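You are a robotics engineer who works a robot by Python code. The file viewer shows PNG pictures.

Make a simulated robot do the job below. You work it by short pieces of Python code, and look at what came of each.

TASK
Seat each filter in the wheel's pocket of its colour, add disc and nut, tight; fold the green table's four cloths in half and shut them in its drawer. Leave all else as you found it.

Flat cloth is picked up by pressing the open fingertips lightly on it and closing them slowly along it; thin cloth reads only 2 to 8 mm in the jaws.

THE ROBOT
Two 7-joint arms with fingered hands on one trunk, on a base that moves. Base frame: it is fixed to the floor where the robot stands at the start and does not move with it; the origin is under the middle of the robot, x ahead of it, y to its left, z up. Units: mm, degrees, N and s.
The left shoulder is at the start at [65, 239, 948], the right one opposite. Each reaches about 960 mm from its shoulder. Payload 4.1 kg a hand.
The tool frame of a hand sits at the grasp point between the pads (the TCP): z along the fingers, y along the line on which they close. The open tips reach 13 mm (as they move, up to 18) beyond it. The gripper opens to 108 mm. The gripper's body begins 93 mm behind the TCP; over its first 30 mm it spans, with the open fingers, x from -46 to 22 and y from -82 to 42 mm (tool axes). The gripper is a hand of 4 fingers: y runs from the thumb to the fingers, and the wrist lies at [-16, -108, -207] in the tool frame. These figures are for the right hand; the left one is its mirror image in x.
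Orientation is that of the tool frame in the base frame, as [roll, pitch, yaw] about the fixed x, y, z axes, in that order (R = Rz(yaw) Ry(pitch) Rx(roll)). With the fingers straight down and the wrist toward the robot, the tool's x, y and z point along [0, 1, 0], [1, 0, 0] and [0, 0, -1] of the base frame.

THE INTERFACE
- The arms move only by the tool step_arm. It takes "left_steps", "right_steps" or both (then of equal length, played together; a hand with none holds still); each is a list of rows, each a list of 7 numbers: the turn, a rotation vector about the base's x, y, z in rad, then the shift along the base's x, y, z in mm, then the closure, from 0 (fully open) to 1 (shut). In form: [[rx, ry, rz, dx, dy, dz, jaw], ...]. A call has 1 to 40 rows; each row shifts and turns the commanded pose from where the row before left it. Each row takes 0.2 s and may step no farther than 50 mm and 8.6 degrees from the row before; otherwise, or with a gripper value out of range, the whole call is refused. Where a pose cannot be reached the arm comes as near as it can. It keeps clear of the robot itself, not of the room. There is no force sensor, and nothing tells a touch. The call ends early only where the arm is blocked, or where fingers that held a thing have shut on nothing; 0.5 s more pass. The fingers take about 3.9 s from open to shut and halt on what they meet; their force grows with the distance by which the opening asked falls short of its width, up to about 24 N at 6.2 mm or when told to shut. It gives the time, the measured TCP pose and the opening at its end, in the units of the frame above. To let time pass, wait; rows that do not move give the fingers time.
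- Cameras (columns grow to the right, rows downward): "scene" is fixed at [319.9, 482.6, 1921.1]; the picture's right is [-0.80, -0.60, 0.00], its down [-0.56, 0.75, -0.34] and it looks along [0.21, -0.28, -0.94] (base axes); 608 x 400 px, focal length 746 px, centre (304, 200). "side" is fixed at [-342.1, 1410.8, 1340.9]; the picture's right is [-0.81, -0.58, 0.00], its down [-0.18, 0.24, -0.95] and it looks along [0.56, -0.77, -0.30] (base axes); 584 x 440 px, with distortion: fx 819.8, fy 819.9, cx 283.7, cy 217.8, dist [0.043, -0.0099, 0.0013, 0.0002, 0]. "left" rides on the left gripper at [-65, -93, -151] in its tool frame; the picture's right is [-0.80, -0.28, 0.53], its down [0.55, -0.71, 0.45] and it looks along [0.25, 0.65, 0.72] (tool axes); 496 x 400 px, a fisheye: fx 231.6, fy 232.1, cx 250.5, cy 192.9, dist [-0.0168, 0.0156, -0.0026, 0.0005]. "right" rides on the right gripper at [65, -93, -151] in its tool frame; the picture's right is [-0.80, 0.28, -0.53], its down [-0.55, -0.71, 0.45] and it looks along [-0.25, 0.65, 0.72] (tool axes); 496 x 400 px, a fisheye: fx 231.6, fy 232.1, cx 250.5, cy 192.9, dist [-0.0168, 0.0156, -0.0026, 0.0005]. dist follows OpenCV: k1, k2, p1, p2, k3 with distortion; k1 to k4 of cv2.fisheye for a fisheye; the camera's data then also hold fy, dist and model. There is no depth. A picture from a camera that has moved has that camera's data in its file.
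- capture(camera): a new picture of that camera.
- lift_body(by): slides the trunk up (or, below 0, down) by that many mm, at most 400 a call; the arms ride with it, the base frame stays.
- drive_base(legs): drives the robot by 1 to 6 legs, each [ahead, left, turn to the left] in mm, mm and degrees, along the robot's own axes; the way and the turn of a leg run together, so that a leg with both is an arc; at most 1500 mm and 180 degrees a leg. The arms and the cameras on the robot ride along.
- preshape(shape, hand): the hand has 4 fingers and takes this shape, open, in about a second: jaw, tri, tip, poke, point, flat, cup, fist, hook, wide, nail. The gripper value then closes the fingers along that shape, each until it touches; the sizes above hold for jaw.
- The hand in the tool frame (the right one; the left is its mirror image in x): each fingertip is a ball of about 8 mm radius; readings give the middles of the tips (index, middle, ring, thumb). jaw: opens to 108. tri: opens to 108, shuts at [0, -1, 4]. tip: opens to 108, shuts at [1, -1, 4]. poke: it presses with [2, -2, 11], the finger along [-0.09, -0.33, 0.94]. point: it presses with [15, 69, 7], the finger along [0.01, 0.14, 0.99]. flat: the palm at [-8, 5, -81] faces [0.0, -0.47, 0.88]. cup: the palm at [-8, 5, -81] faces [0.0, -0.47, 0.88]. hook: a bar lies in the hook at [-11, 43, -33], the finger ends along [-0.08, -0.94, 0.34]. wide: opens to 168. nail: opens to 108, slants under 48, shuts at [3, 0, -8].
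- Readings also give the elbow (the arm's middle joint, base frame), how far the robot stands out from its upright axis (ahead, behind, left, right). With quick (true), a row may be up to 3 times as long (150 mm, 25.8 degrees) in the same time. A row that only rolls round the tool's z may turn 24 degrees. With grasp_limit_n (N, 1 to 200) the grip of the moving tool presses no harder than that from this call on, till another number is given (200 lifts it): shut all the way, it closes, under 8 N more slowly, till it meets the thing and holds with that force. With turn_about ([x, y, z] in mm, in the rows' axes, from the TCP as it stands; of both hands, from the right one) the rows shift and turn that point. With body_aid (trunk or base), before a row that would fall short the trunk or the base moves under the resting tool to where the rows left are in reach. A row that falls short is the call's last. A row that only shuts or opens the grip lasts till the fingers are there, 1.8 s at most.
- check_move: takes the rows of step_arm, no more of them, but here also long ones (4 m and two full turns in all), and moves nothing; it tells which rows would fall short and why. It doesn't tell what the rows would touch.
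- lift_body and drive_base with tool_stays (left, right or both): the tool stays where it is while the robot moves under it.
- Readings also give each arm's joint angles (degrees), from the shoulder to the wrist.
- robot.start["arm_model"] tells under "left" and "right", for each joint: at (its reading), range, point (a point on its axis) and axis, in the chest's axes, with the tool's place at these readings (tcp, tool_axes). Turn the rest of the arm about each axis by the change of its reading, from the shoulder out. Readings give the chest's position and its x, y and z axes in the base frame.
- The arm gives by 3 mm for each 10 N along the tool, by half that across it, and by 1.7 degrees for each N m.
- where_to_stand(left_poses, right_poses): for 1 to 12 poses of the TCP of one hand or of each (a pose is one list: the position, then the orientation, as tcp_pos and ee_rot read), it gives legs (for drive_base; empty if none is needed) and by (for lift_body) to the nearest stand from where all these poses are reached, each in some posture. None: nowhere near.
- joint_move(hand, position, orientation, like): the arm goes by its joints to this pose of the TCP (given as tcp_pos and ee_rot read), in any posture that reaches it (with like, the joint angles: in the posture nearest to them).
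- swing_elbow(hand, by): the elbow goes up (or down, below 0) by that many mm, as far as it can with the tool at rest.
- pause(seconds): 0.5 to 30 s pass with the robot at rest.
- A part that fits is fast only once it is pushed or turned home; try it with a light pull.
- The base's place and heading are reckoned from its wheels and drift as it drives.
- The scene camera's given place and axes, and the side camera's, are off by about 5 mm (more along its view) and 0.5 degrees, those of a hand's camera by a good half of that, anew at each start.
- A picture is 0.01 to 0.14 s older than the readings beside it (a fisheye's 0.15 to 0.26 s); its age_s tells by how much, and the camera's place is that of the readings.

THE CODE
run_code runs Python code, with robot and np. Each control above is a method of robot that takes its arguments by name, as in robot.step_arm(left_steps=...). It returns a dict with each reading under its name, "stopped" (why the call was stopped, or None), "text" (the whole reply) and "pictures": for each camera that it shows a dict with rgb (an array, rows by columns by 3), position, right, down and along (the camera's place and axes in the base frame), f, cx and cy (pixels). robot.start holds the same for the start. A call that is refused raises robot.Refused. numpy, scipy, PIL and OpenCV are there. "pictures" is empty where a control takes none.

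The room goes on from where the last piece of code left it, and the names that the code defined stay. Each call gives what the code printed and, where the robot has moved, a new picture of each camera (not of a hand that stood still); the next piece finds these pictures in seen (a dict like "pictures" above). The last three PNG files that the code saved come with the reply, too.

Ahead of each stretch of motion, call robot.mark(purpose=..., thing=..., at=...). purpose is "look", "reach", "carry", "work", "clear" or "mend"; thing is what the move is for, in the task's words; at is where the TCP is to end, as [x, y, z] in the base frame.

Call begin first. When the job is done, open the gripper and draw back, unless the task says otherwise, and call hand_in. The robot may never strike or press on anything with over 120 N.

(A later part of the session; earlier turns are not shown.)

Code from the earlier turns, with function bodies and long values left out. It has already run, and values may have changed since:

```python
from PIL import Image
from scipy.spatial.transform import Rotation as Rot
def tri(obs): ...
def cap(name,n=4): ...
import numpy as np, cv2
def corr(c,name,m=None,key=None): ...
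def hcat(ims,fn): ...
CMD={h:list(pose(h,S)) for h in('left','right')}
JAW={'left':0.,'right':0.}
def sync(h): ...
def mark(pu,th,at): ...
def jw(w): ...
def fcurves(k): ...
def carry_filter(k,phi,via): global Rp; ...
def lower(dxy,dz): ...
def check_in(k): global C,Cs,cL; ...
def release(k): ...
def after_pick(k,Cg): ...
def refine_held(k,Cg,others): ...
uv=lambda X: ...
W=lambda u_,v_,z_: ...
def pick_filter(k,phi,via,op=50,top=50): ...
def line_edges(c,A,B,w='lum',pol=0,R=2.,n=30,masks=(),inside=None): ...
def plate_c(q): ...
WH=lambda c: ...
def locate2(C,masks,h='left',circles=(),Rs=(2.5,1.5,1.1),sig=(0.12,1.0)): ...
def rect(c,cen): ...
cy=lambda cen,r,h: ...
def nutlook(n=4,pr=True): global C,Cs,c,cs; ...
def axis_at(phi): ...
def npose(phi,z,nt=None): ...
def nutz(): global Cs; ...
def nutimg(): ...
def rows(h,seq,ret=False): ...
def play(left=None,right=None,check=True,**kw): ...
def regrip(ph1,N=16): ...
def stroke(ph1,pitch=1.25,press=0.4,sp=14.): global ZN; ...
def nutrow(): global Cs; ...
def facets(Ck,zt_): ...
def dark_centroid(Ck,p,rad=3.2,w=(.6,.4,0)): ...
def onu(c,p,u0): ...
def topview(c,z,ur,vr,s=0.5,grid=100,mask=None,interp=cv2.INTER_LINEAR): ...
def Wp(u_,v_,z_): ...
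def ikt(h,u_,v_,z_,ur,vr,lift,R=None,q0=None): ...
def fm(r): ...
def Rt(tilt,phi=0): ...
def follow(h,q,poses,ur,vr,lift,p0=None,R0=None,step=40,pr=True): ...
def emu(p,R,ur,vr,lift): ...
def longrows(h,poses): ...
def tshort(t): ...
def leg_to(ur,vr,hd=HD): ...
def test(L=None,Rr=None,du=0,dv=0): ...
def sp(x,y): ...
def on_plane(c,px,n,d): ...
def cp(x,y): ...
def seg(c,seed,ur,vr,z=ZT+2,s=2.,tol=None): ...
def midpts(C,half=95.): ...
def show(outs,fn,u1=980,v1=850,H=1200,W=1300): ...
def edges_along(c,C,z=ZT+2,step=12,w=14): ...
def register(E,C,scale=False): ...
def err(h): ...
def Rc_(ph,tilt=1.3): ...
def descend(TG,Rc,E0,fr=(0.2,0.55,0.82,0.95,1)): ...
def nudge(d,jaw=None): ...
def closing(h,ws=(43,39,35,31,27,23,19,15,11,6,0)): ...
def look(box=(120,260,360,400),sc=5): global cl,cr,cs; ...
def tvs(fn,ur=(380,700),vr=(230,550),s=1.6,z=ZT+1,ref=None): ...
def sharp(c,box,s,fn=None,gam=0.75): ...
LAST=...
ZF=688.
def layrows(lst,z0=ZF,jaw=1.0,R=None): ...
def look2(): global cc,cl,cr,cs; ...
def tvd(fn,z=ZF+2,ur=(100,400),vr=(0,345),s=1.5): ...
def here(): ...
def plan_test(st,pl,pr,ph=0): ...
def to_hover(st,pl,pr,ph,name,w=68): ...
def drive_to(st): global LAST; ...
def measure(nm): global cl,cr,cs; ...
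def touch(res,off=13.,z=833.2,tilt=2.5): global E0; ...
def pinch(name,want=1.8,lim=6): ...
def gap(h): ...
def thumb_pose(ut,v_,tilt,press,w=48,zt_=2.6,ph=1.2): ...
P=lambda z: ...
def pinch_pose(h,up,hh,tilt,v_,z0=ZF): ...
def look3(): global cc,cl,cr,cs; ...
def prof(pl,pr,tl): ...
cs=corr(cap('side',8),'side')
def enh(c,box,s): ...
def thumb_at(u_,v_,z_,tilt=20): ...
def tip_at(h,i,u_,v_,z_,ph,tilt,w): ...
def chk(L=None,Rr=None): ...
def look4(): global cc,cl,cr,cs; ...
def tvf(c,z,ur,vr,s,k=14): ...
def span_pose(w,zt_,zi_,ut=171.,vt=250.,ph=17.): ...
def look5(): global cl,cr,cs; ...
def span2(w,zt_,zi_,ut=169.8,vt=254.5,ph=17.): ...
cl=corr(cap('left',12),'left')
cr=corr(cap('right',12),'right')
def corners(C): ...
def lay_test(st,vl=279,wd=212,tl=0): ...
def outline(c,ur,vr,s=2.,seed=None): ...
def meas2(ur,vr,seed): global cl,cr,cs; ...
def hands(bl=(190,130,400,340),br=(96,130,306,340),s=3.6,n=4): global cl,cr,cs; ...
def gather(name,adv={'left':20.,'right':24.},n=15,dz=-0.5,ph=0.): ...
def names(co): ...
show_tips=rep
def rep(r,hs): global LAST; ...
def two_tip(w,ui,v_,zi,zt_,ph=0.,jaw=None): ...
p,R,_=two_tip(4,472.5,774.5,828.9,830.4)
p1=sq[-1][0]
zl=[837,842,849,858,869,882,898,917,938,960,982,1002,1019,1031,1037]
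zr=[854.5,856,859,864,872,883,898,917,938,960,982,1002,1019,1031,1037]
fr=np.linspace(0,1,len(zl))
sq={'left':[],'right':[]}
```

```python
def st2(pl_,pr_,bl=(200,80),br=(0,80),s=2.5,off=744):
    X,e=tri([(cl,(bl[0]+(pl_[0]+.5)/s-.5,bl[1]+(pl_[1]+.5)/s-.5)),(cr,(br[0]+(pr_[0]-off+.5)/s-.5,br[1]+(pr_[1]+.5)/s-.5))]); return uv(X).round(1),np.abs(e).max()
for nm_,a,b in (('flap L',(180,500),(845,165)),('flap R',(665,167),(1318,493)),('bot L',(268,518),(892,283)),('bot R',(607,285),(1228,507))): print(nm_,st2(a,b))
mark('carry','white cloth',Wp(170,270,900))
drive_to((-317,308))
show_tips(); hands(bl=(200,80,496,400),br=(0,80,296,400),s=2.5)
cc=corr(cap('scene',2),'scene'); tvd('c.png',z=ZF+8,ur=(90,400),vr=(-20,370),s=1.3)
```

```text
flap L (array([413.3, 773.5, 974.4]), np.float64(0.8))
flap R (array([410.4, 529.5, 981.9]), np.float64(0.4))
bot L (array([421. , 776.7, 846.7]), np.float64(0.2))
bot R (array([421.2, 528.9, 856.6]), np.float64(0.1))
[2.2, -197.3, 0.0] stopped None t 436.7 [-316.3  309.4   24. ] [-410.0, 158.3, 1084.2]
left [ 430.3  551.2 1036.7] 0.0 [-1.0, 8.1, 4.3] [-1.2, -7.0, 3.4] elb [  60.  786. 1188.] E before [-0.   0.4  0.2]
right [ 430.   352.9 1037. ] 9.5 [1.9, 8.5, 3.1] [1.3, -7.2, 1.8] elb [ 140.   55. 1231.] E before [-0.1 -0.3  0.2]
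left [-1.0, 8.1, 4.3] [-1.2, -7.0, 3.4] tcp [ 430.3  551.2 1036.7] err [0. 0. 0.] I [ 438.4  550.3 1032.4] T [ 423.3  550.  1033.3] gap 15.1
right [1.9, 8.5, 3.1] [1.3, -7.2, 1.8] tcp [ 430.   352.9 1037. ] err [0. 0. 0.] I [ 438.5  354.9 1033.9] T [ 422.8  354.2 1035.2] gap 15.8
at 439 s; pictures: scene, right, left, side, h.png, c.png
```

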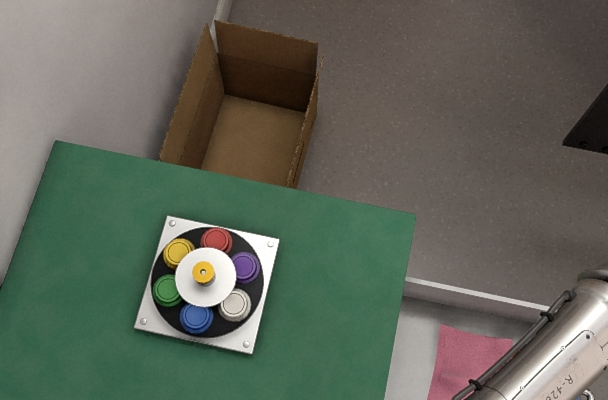

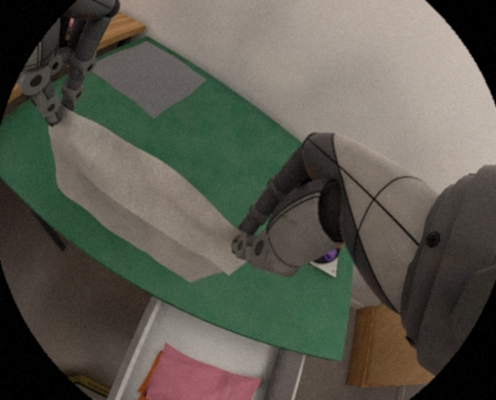

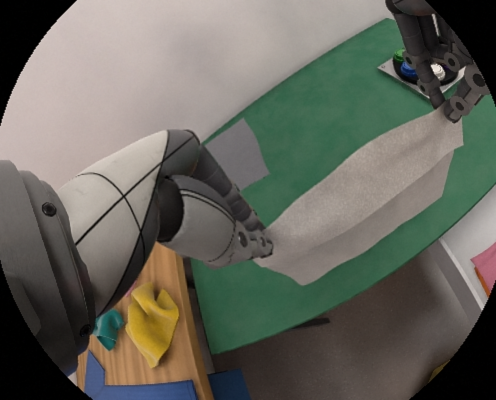

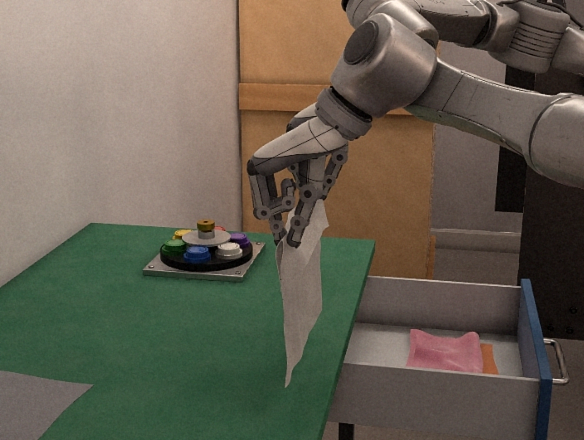

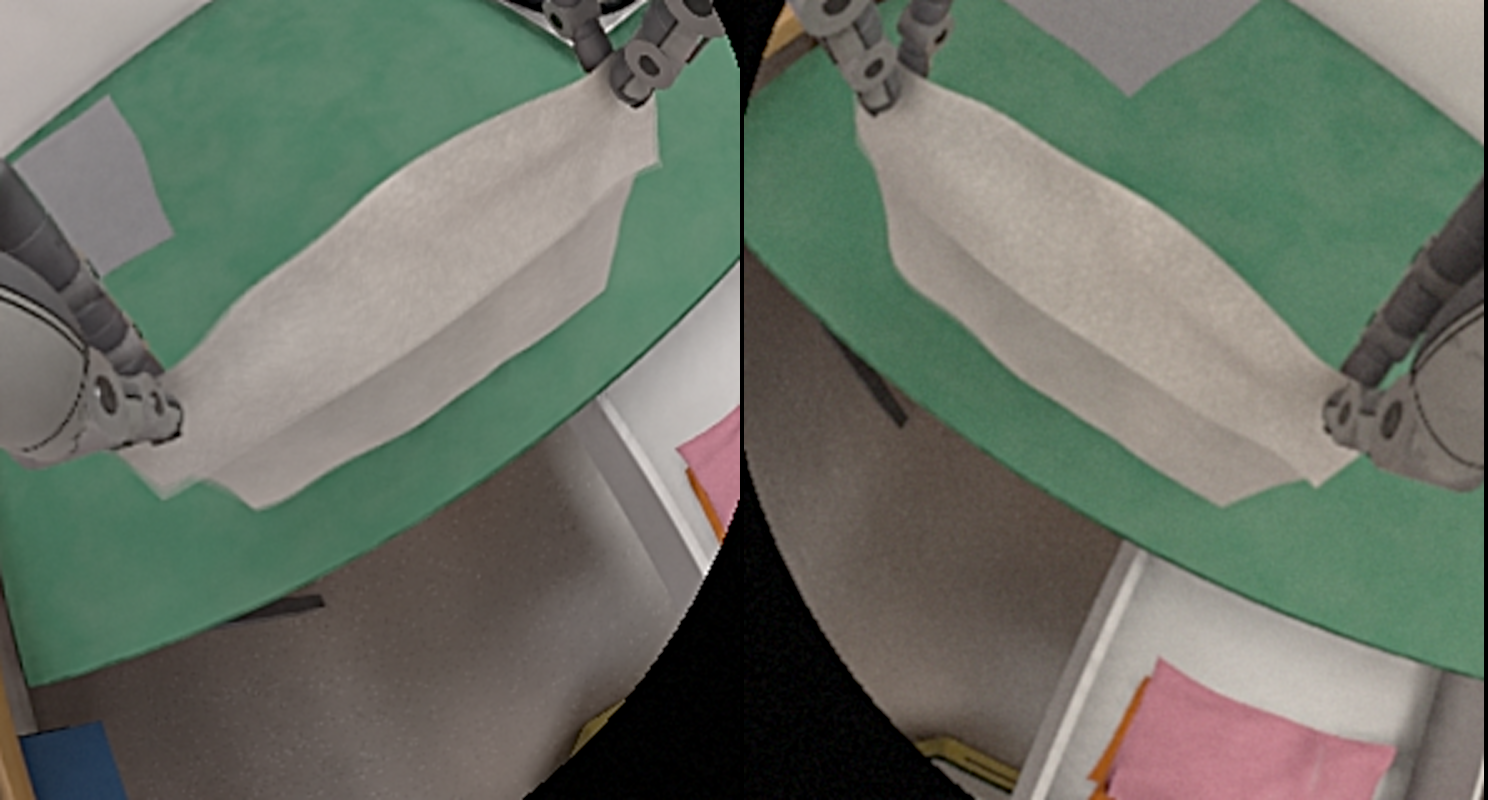

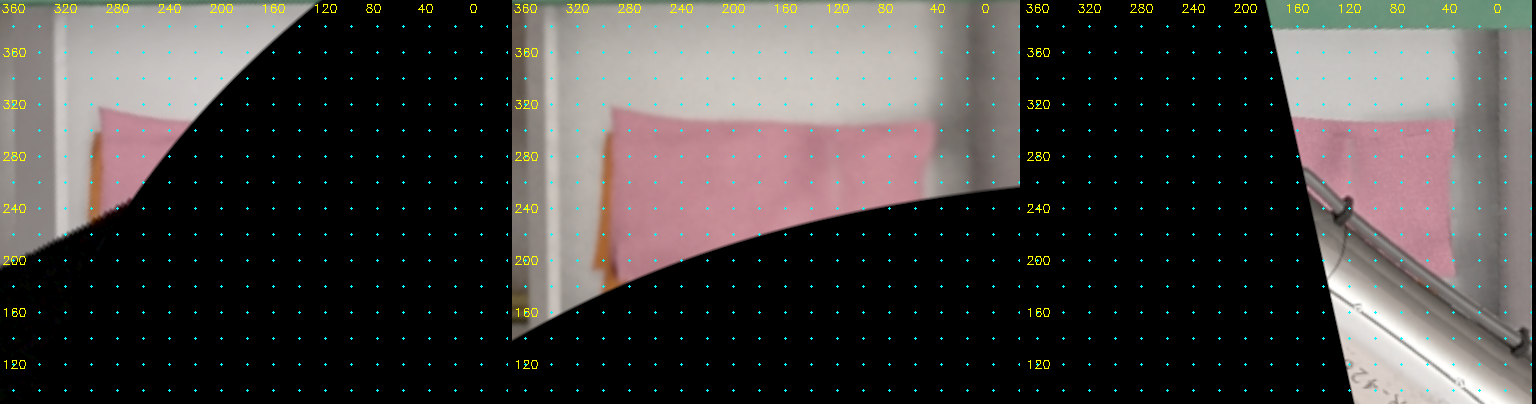

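```python
from scipy.interpolate import PchipInterpolator
def spl(P,steps):
    P=np.array(P,float); s=np.r_[0,np.cumsum(np.linalg.norm(np.diff(P[:,:3],axis=0),axis=1))]; f=PchipInterpolator(s,P)
    t=np.cumsum(steps); return f(t/t[-1]*s[-1]),s[-1]
def both(Q,dv,dz,tilt=0.):
    # Q rows: u, v of the left pinch, z of the left pinch, share of the right hand's drop
    return {'left':[(Wp(a,b,c+3.8),Rt(tilt),1.0) for a,b,c,k in Q],'right':[(Wp(a,b-dv,c+2.6-dz*k),Rt(tilt),1.0) for a,b,c,k in Q]}
c0=uv(CMD['left'][0])
Q,S=spl([(c0[0],c0[1],c0[2]-3.8,0),(340,425,1027,.3),(250,305,1003,.7),(192,270,958,1),(174,268,915,1),(171,268,ZF+200,1)],[6,14,22,28,32,34,34,34,34,32,30,28,25,22,19,16,13,10,7,5,3]); print(S)
sq=both(Q,198.5,8)
lay=[(173,195),(178,190),(186,185),(196,178),(207,169),(219,158),(231,146),(243,133),(252,122),(255,113)]
s2=both([(a,268,ZF+b,1) for a,b in lay],198.5,8)
for h in sq: sq[h]+=s2[h]
play(**sq)
if LAST['stopped']: sync('left'); sync('right')
def look6(n=4):
    global cl,cr,cs,cc
    cs=corr(cap('side',n),'side'); cc=corr(cap('scene',n),'scene'); cl=corr(cap('left',n),'left'); cr=corr(cap('right',n),'right')
    hcat([sharp(cl,(200,80,496,400),2.5,gam=0.9),sharp(cr,(0,80,296,400),2.5,gam=0.9)],'h.png')
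    hcat([sharp(cs,(370,250,550,400),4.4,gam=0.9),sharp(cc,(400,280,570,400),4.4,gam=0.9)],'s.png')
look6()
```

```text
462.36065371127376
left t 448.4 tcp [255.1 268.1 803.8] err [ 0.1  0.2 -1. ] w 0.0 gap 15.9 elb [ 150.  620. 1081.]
right t 448.4 tcp [255.1  68.7 795.4] err [ 0.4 -0.7 -0.2] w 9.5 gap 15.8 elb [  14. -224. 1140.]
at 450 s; pictures: scene, right, left, side, h.png, s.png
```

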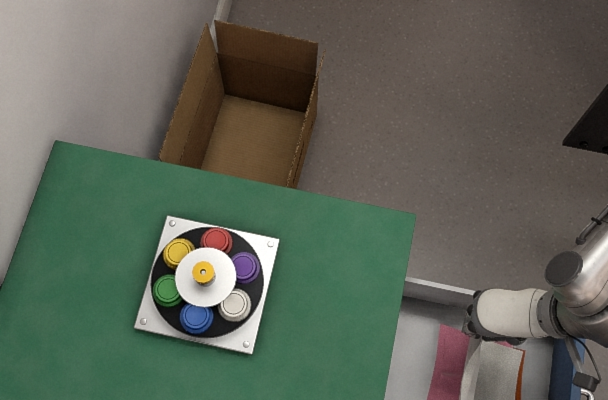

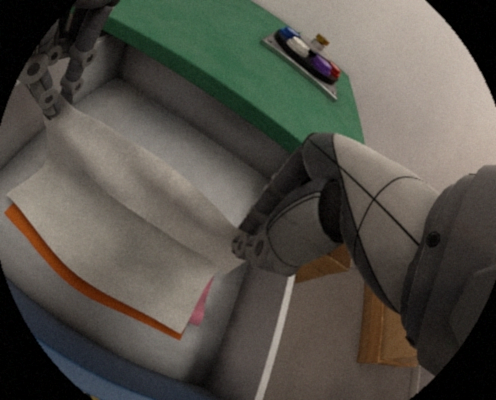

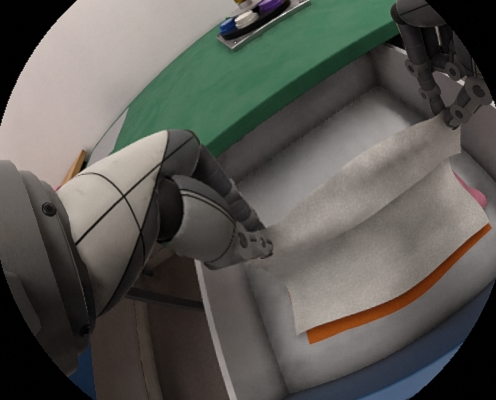

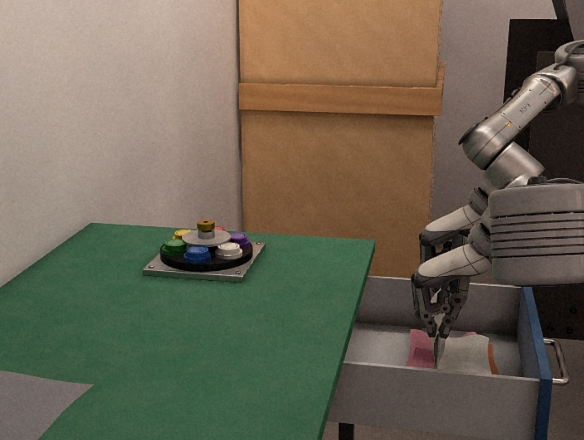

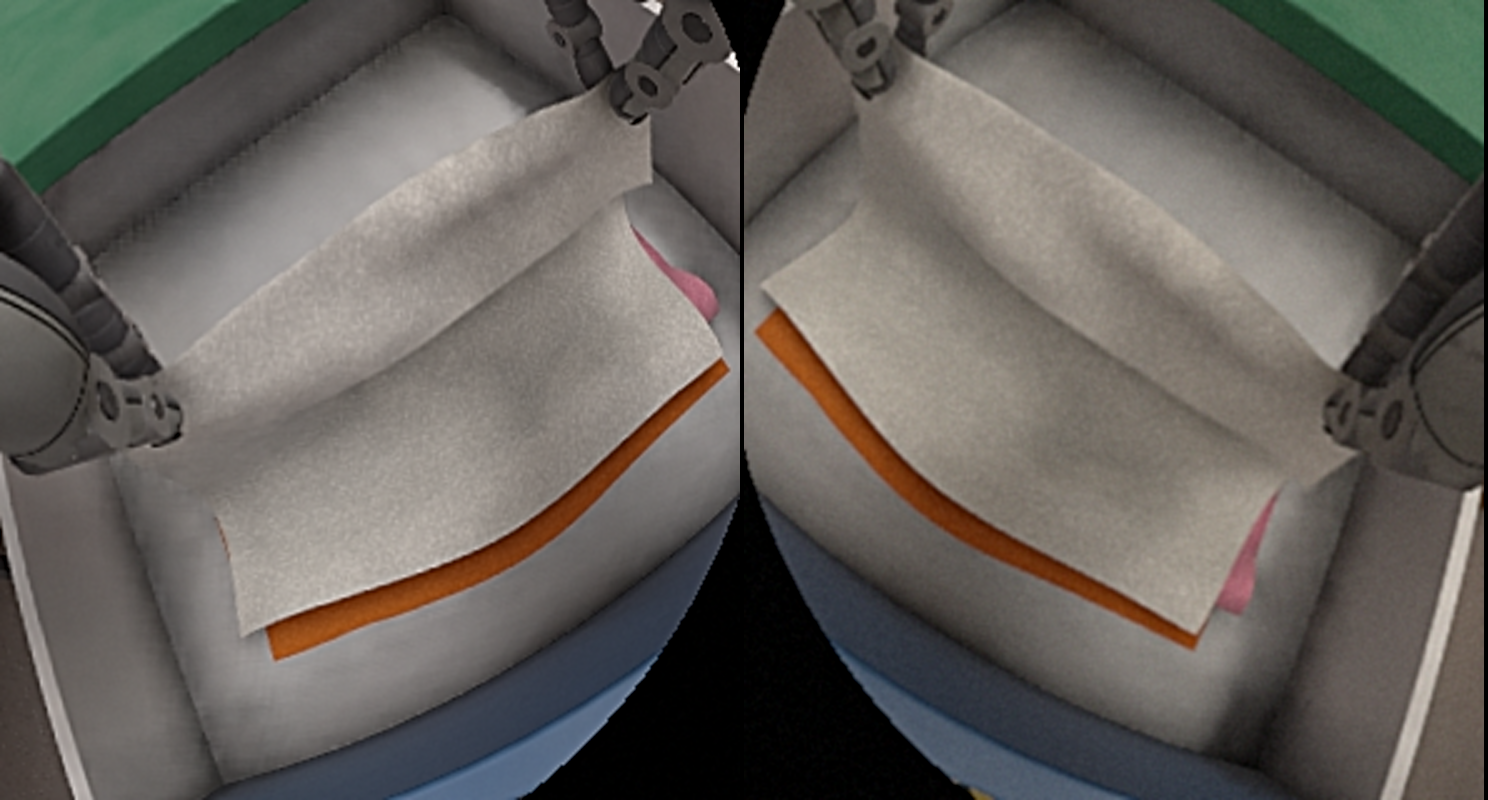

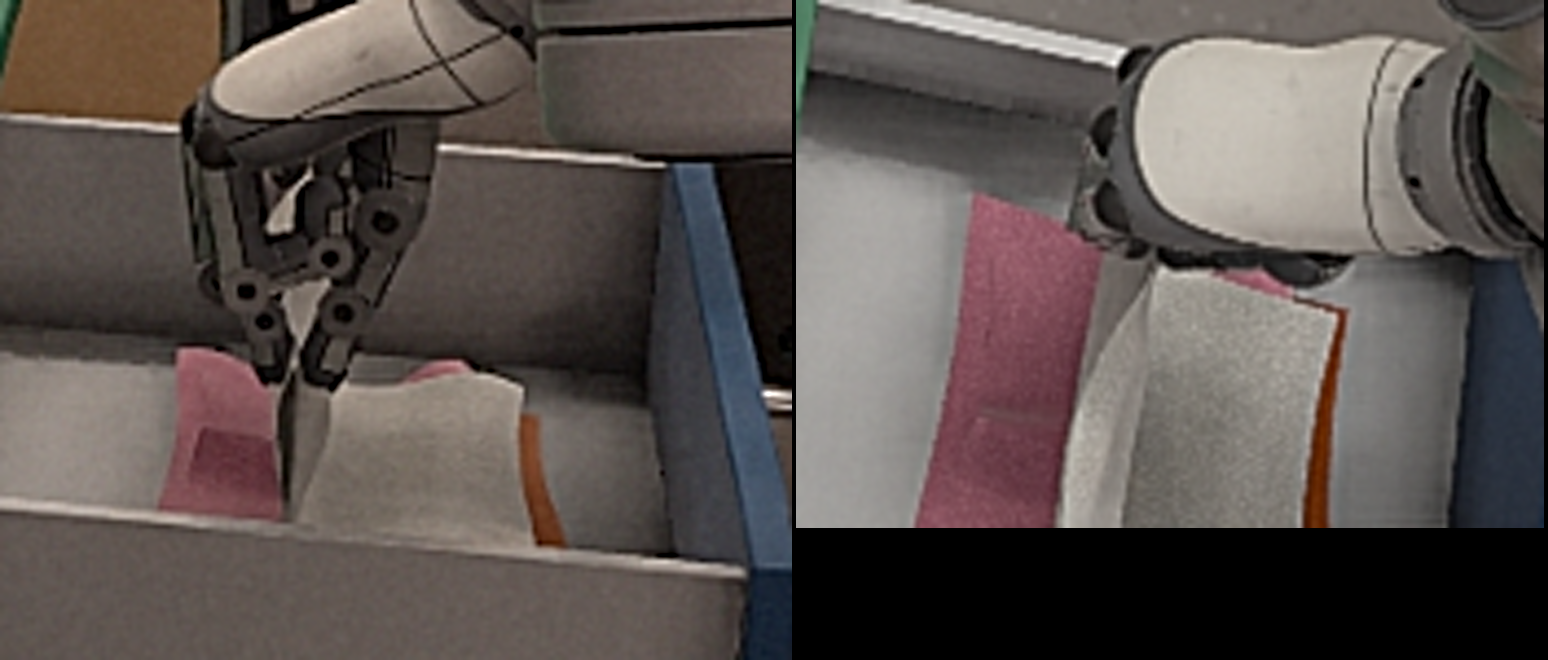

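```python
for nm_,a,b in (('bot L',(241,637),(762,287)),('bot R',(722,357),(1195,636)),('flap R',(652,182),(1312,487))): print(nm_,st2(a,b))
cl=corr(cap('left',10),'left'); cr=corr(cap('right',10),'right')
def chroma(c,box,s):
    f=cv2.GaussianBlur(c['f32'][box[1]:box[3],box[0]:box[2]].astype(np.float32),(0,0),0.8); m=f.mean(2,keepdims=True); mm=f.reshape(-1,3).mean(0)
    o=(m-m.mean())*3+128+((f-m)-(mm-mm.mean()))*6
    return np.clip(cv2.resize(o,None,fx=s,fy=s,interpolation=cv2.INTER_CUBIC),0,255).astype(np.uint8)
hcat([chroma(cl,(230,235,330,345),7),chroma(cr,(0,100,100,210),7)],'a.png')
```

```text
bot L (array([182.4, 308.9, 690.9]), np.float64(0.3))
bot R (array([167.9,  60. , 699.2]), np.float64(0.4))
flap R (array([241. ,  49.8, 735.9]), np.float64(0.2))
at 454 s; pictures: a.png
```

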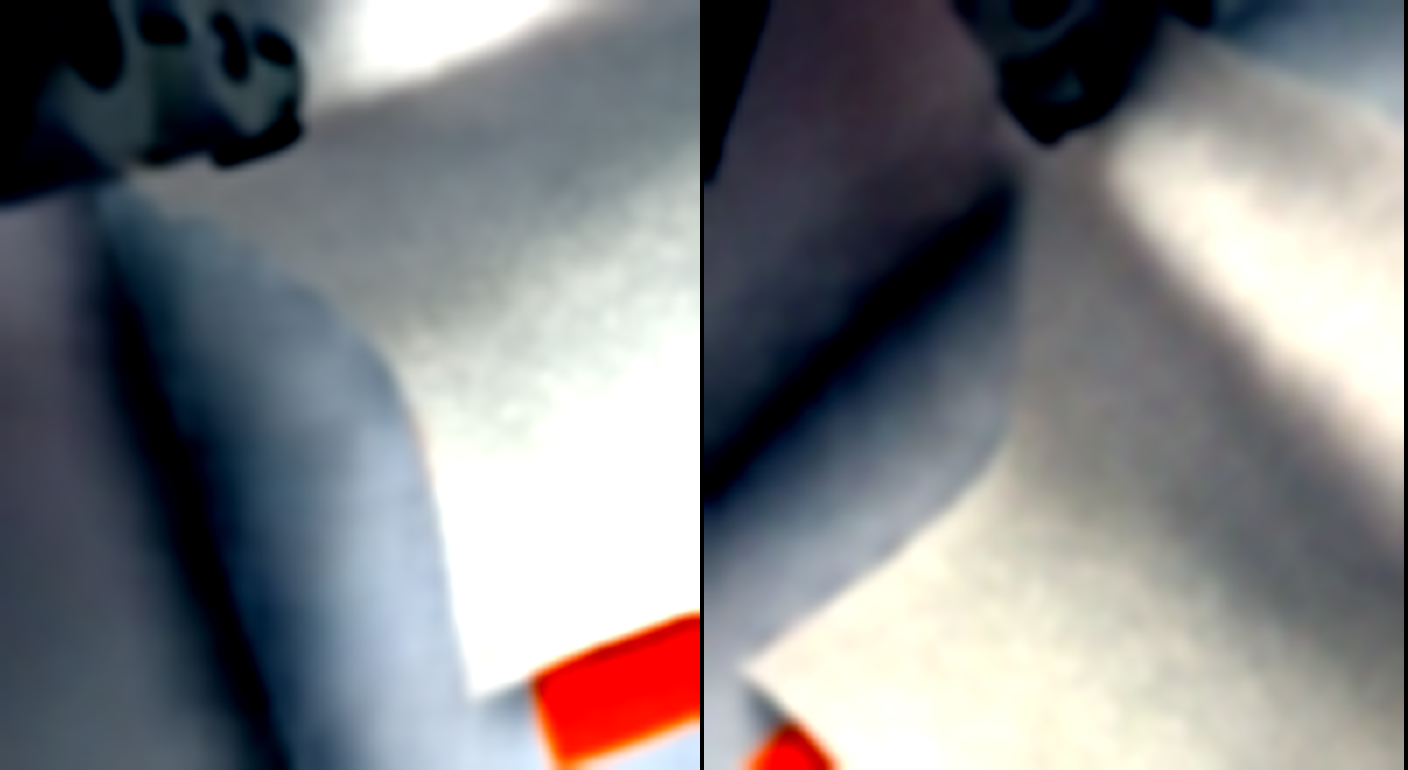

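```python
def two(Lp,Rp,tilt=0.,ph=0.,jaw=1.0):
    ph=np.broadcast_to(ph,len(Lp)); tilt=np.broadcast_to(tilt,len(Lp))
    return {'left':[(Wp(a,b,ZF+c+3.8),Rc_(p_,t_),jaw) for (a,b,c),p_,t_ in zip(Lp,ph,tilt)],'right':[(Wp(a,b,ZF+c+2.6),Rc_(p_,t_),jaw) for (a,b,c),p_,t_ in zip(Rp,ph,tilt)]}
Lp=[(252,269,109),(243,271,104),(231,274,99),(218,277,94),(207,279,89),(199,280,84),(195,280.5,80),(194,280.5,78)]
Rp=[(250,70.5,103),(238,72.5,100),(224,75.5,97),(210,78.5,94),(198,80.5,91),(189,81.5,88),(184,82,85),(183,82,83)]
mark('work','white cloth',Wp(194,280.5,ZF+82))
play(**two(Lp,Rp,ph=np.linspace(-0.4,-3,8)))
if LAST['stopped']: sync('left'); sync('right')
look6(6)
```

```text
left t 456.3 tcp [194.5 280.1 769.7] err [ 0.6 -0.1 -0.1] w 0.0 gap 14.9 elb [ 145.  629. 1053.]
right t 456.3 tcp [182.8  80.8 773.2] err [ 0.3 -1.1 -0.4] w 9.5 gap 15.8 elb [  12. -226. 1122.]
at 459 s; pictures: scene, right, left, side, h.png, s.png
```

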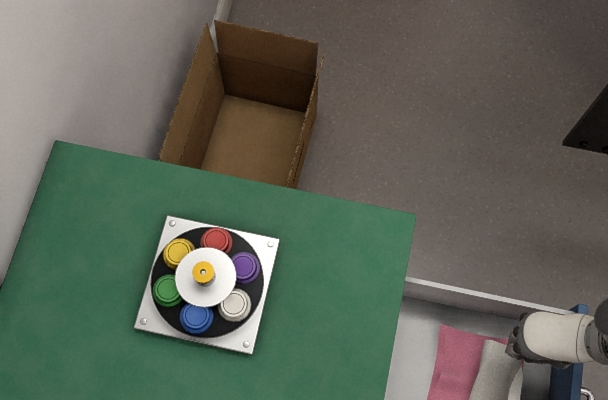

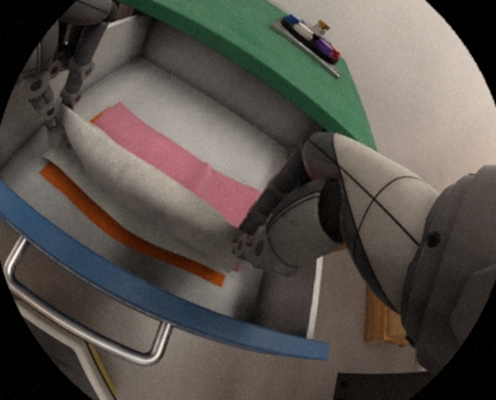

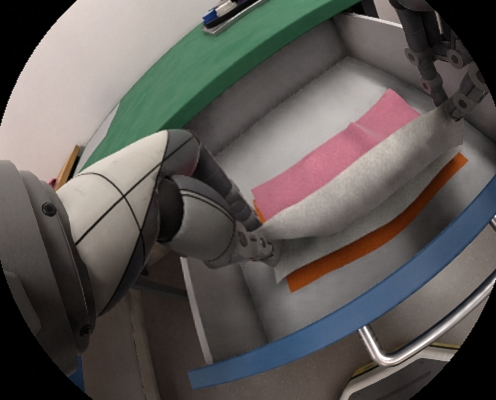

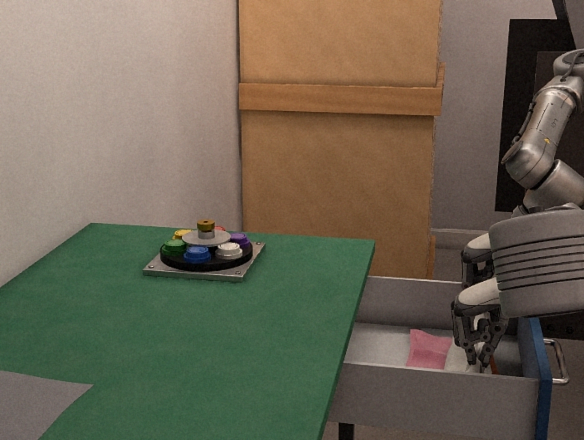

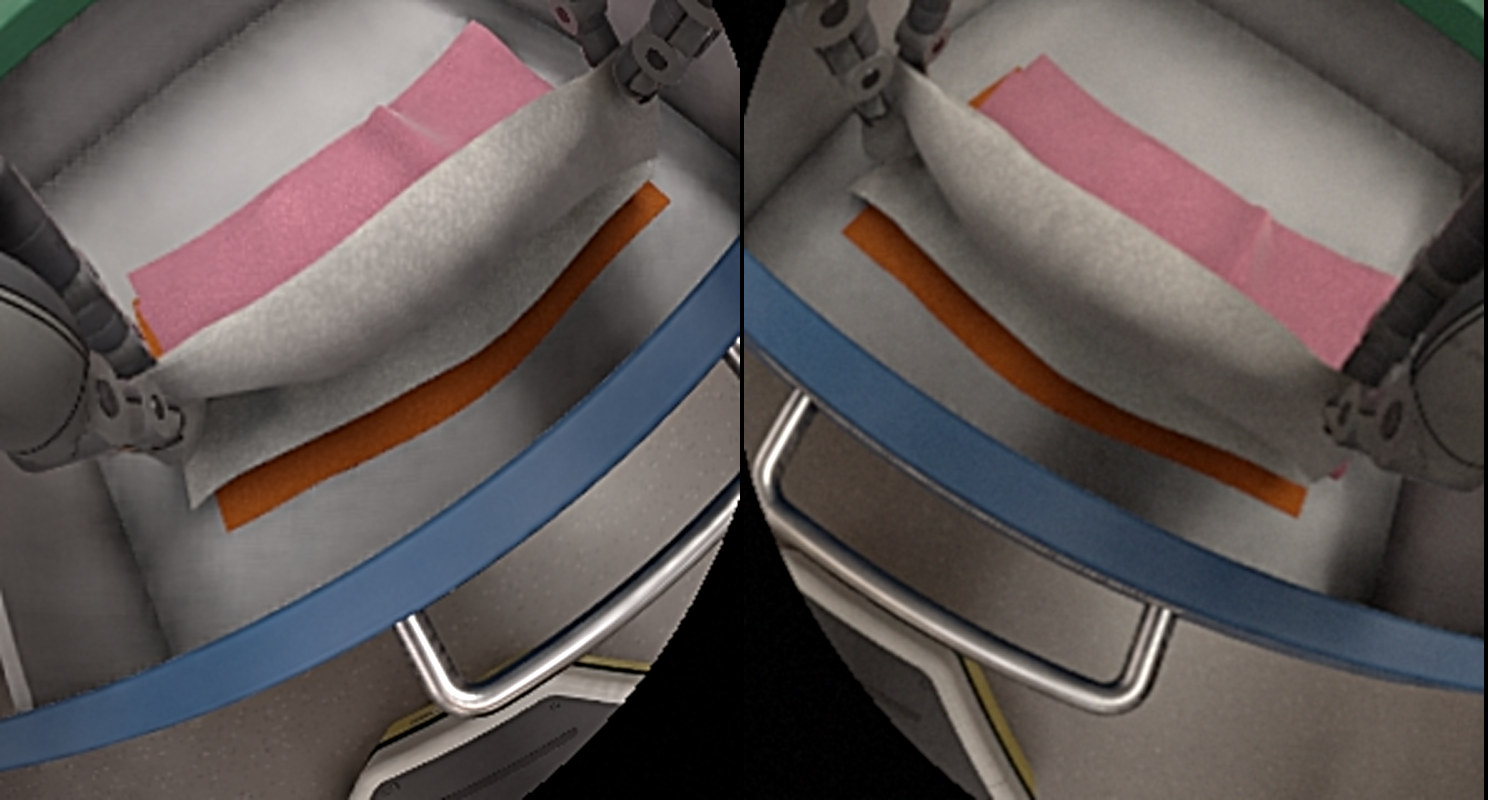

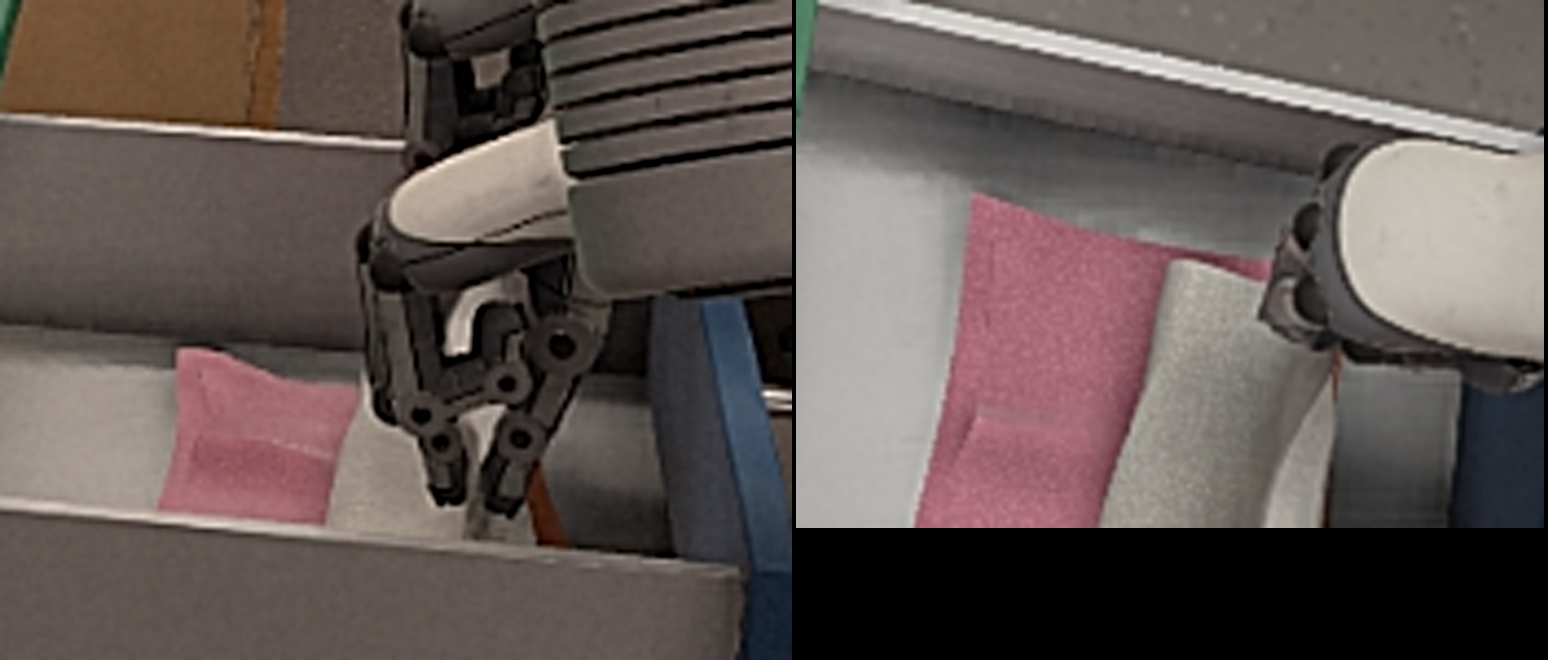

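```python
cl=corr(cap('left',12),'left'); cr=corr(cap('right',12),'right')
def boost(c,box,s,lo=40,hi=170):
    f=c['f32'][box[1]:box[3],box[0]:box[2]].astype(np.float32); f=f+1.0*(f-cv2.GaussianBlur(f,(0,0),2.0))
    f=(f-lo)/(hi-lo); return (255*np.clip(cv2.resize(f,None,fx=s,fy=s,interpolation=cv2.INTER_CUBIC),0,1)**0.8).astype(np.uint8)
Image.fromarray(boost(cl,(245,95,480,300),5.5)).save('a.png'); Image.fromarray(boost(cr,(25,90,260,295),5.5,30,150)).save('b.png')
for nm_,a,b in (('bot L',(192,508),(849,192)),('flap L',(185,458),(866,160)),('R1',(655,160),(1312,483))): print(nm_,st2(a,b))
```

```text
bot L (array([181.5, 308.3, 690.5]), np.float64(0.8))
flap L (array([184.4, 288.1, 728.6]), np.float64(2.8))
R1 (array([169.7,  64.6, 716.2]), np.float64(0.8))
at 460 s; pictures: a.png, b.png
```

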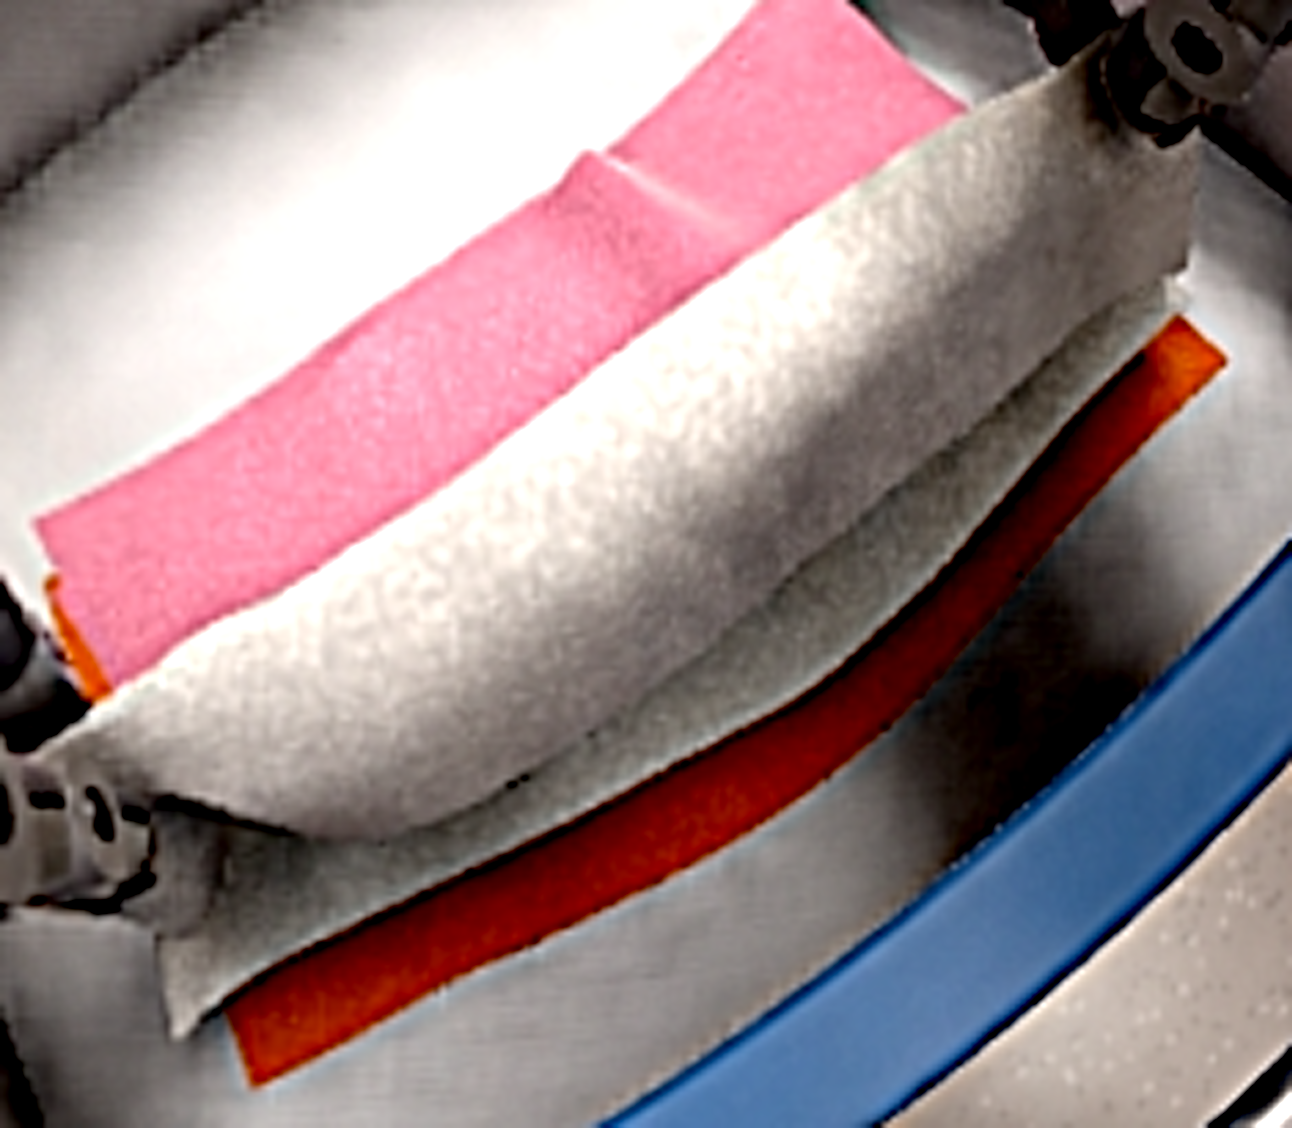

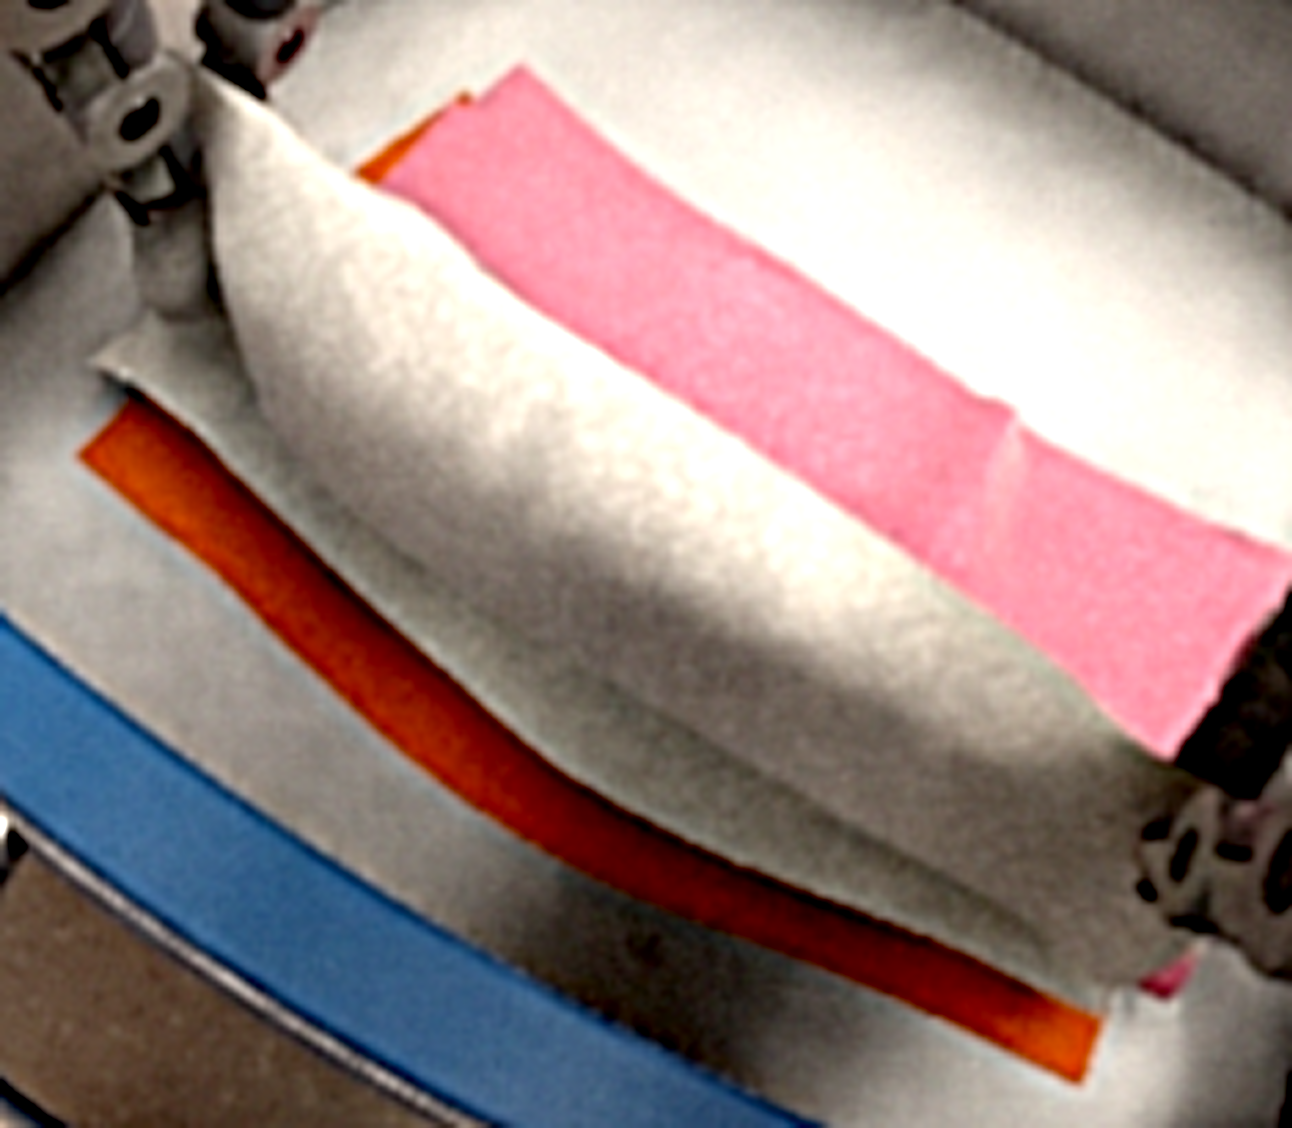

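```python
Lp=[(193.5,281,73),(193.5,281.5,68),(196,281.5,63),(201,281.5,58),(208,281,52),(215,280.5,45),(221,280,38),(226,279.5,31),(229,279.3,25),(230,279.2,21)]
Rp=[(183,82,78),(183,82,73),(185,82,68),(189,82,63),(195,81.5,57),(202,81,50),(208,80.5,43),(213,80,36),(216,79.8,29),(217.5,79.7,24)]
play(**two(Lp,Rp,ph=-3))
if LAST['stopped']: sync('left'); sync('right')
look6(6)
Image.fromarray(boost(cl,(235,85,496,330),4.5)).save('a.png')
```

```text
left t 463.0 tcp [230.3 279.  712.5] err [ 0.4  0.  -0.3] w 0.0 gap 14.5 elb [ 141.  626. 1022.]
right t 463.0 tcp [217.3  79.  714.1] err [ 0.  -0.7 -0.5] w 9.5 gap 15.8 elb [  29. -214. 1085.]
at 463 s; pictures: scene, right, left, side, h.png, s.png, a.png
```

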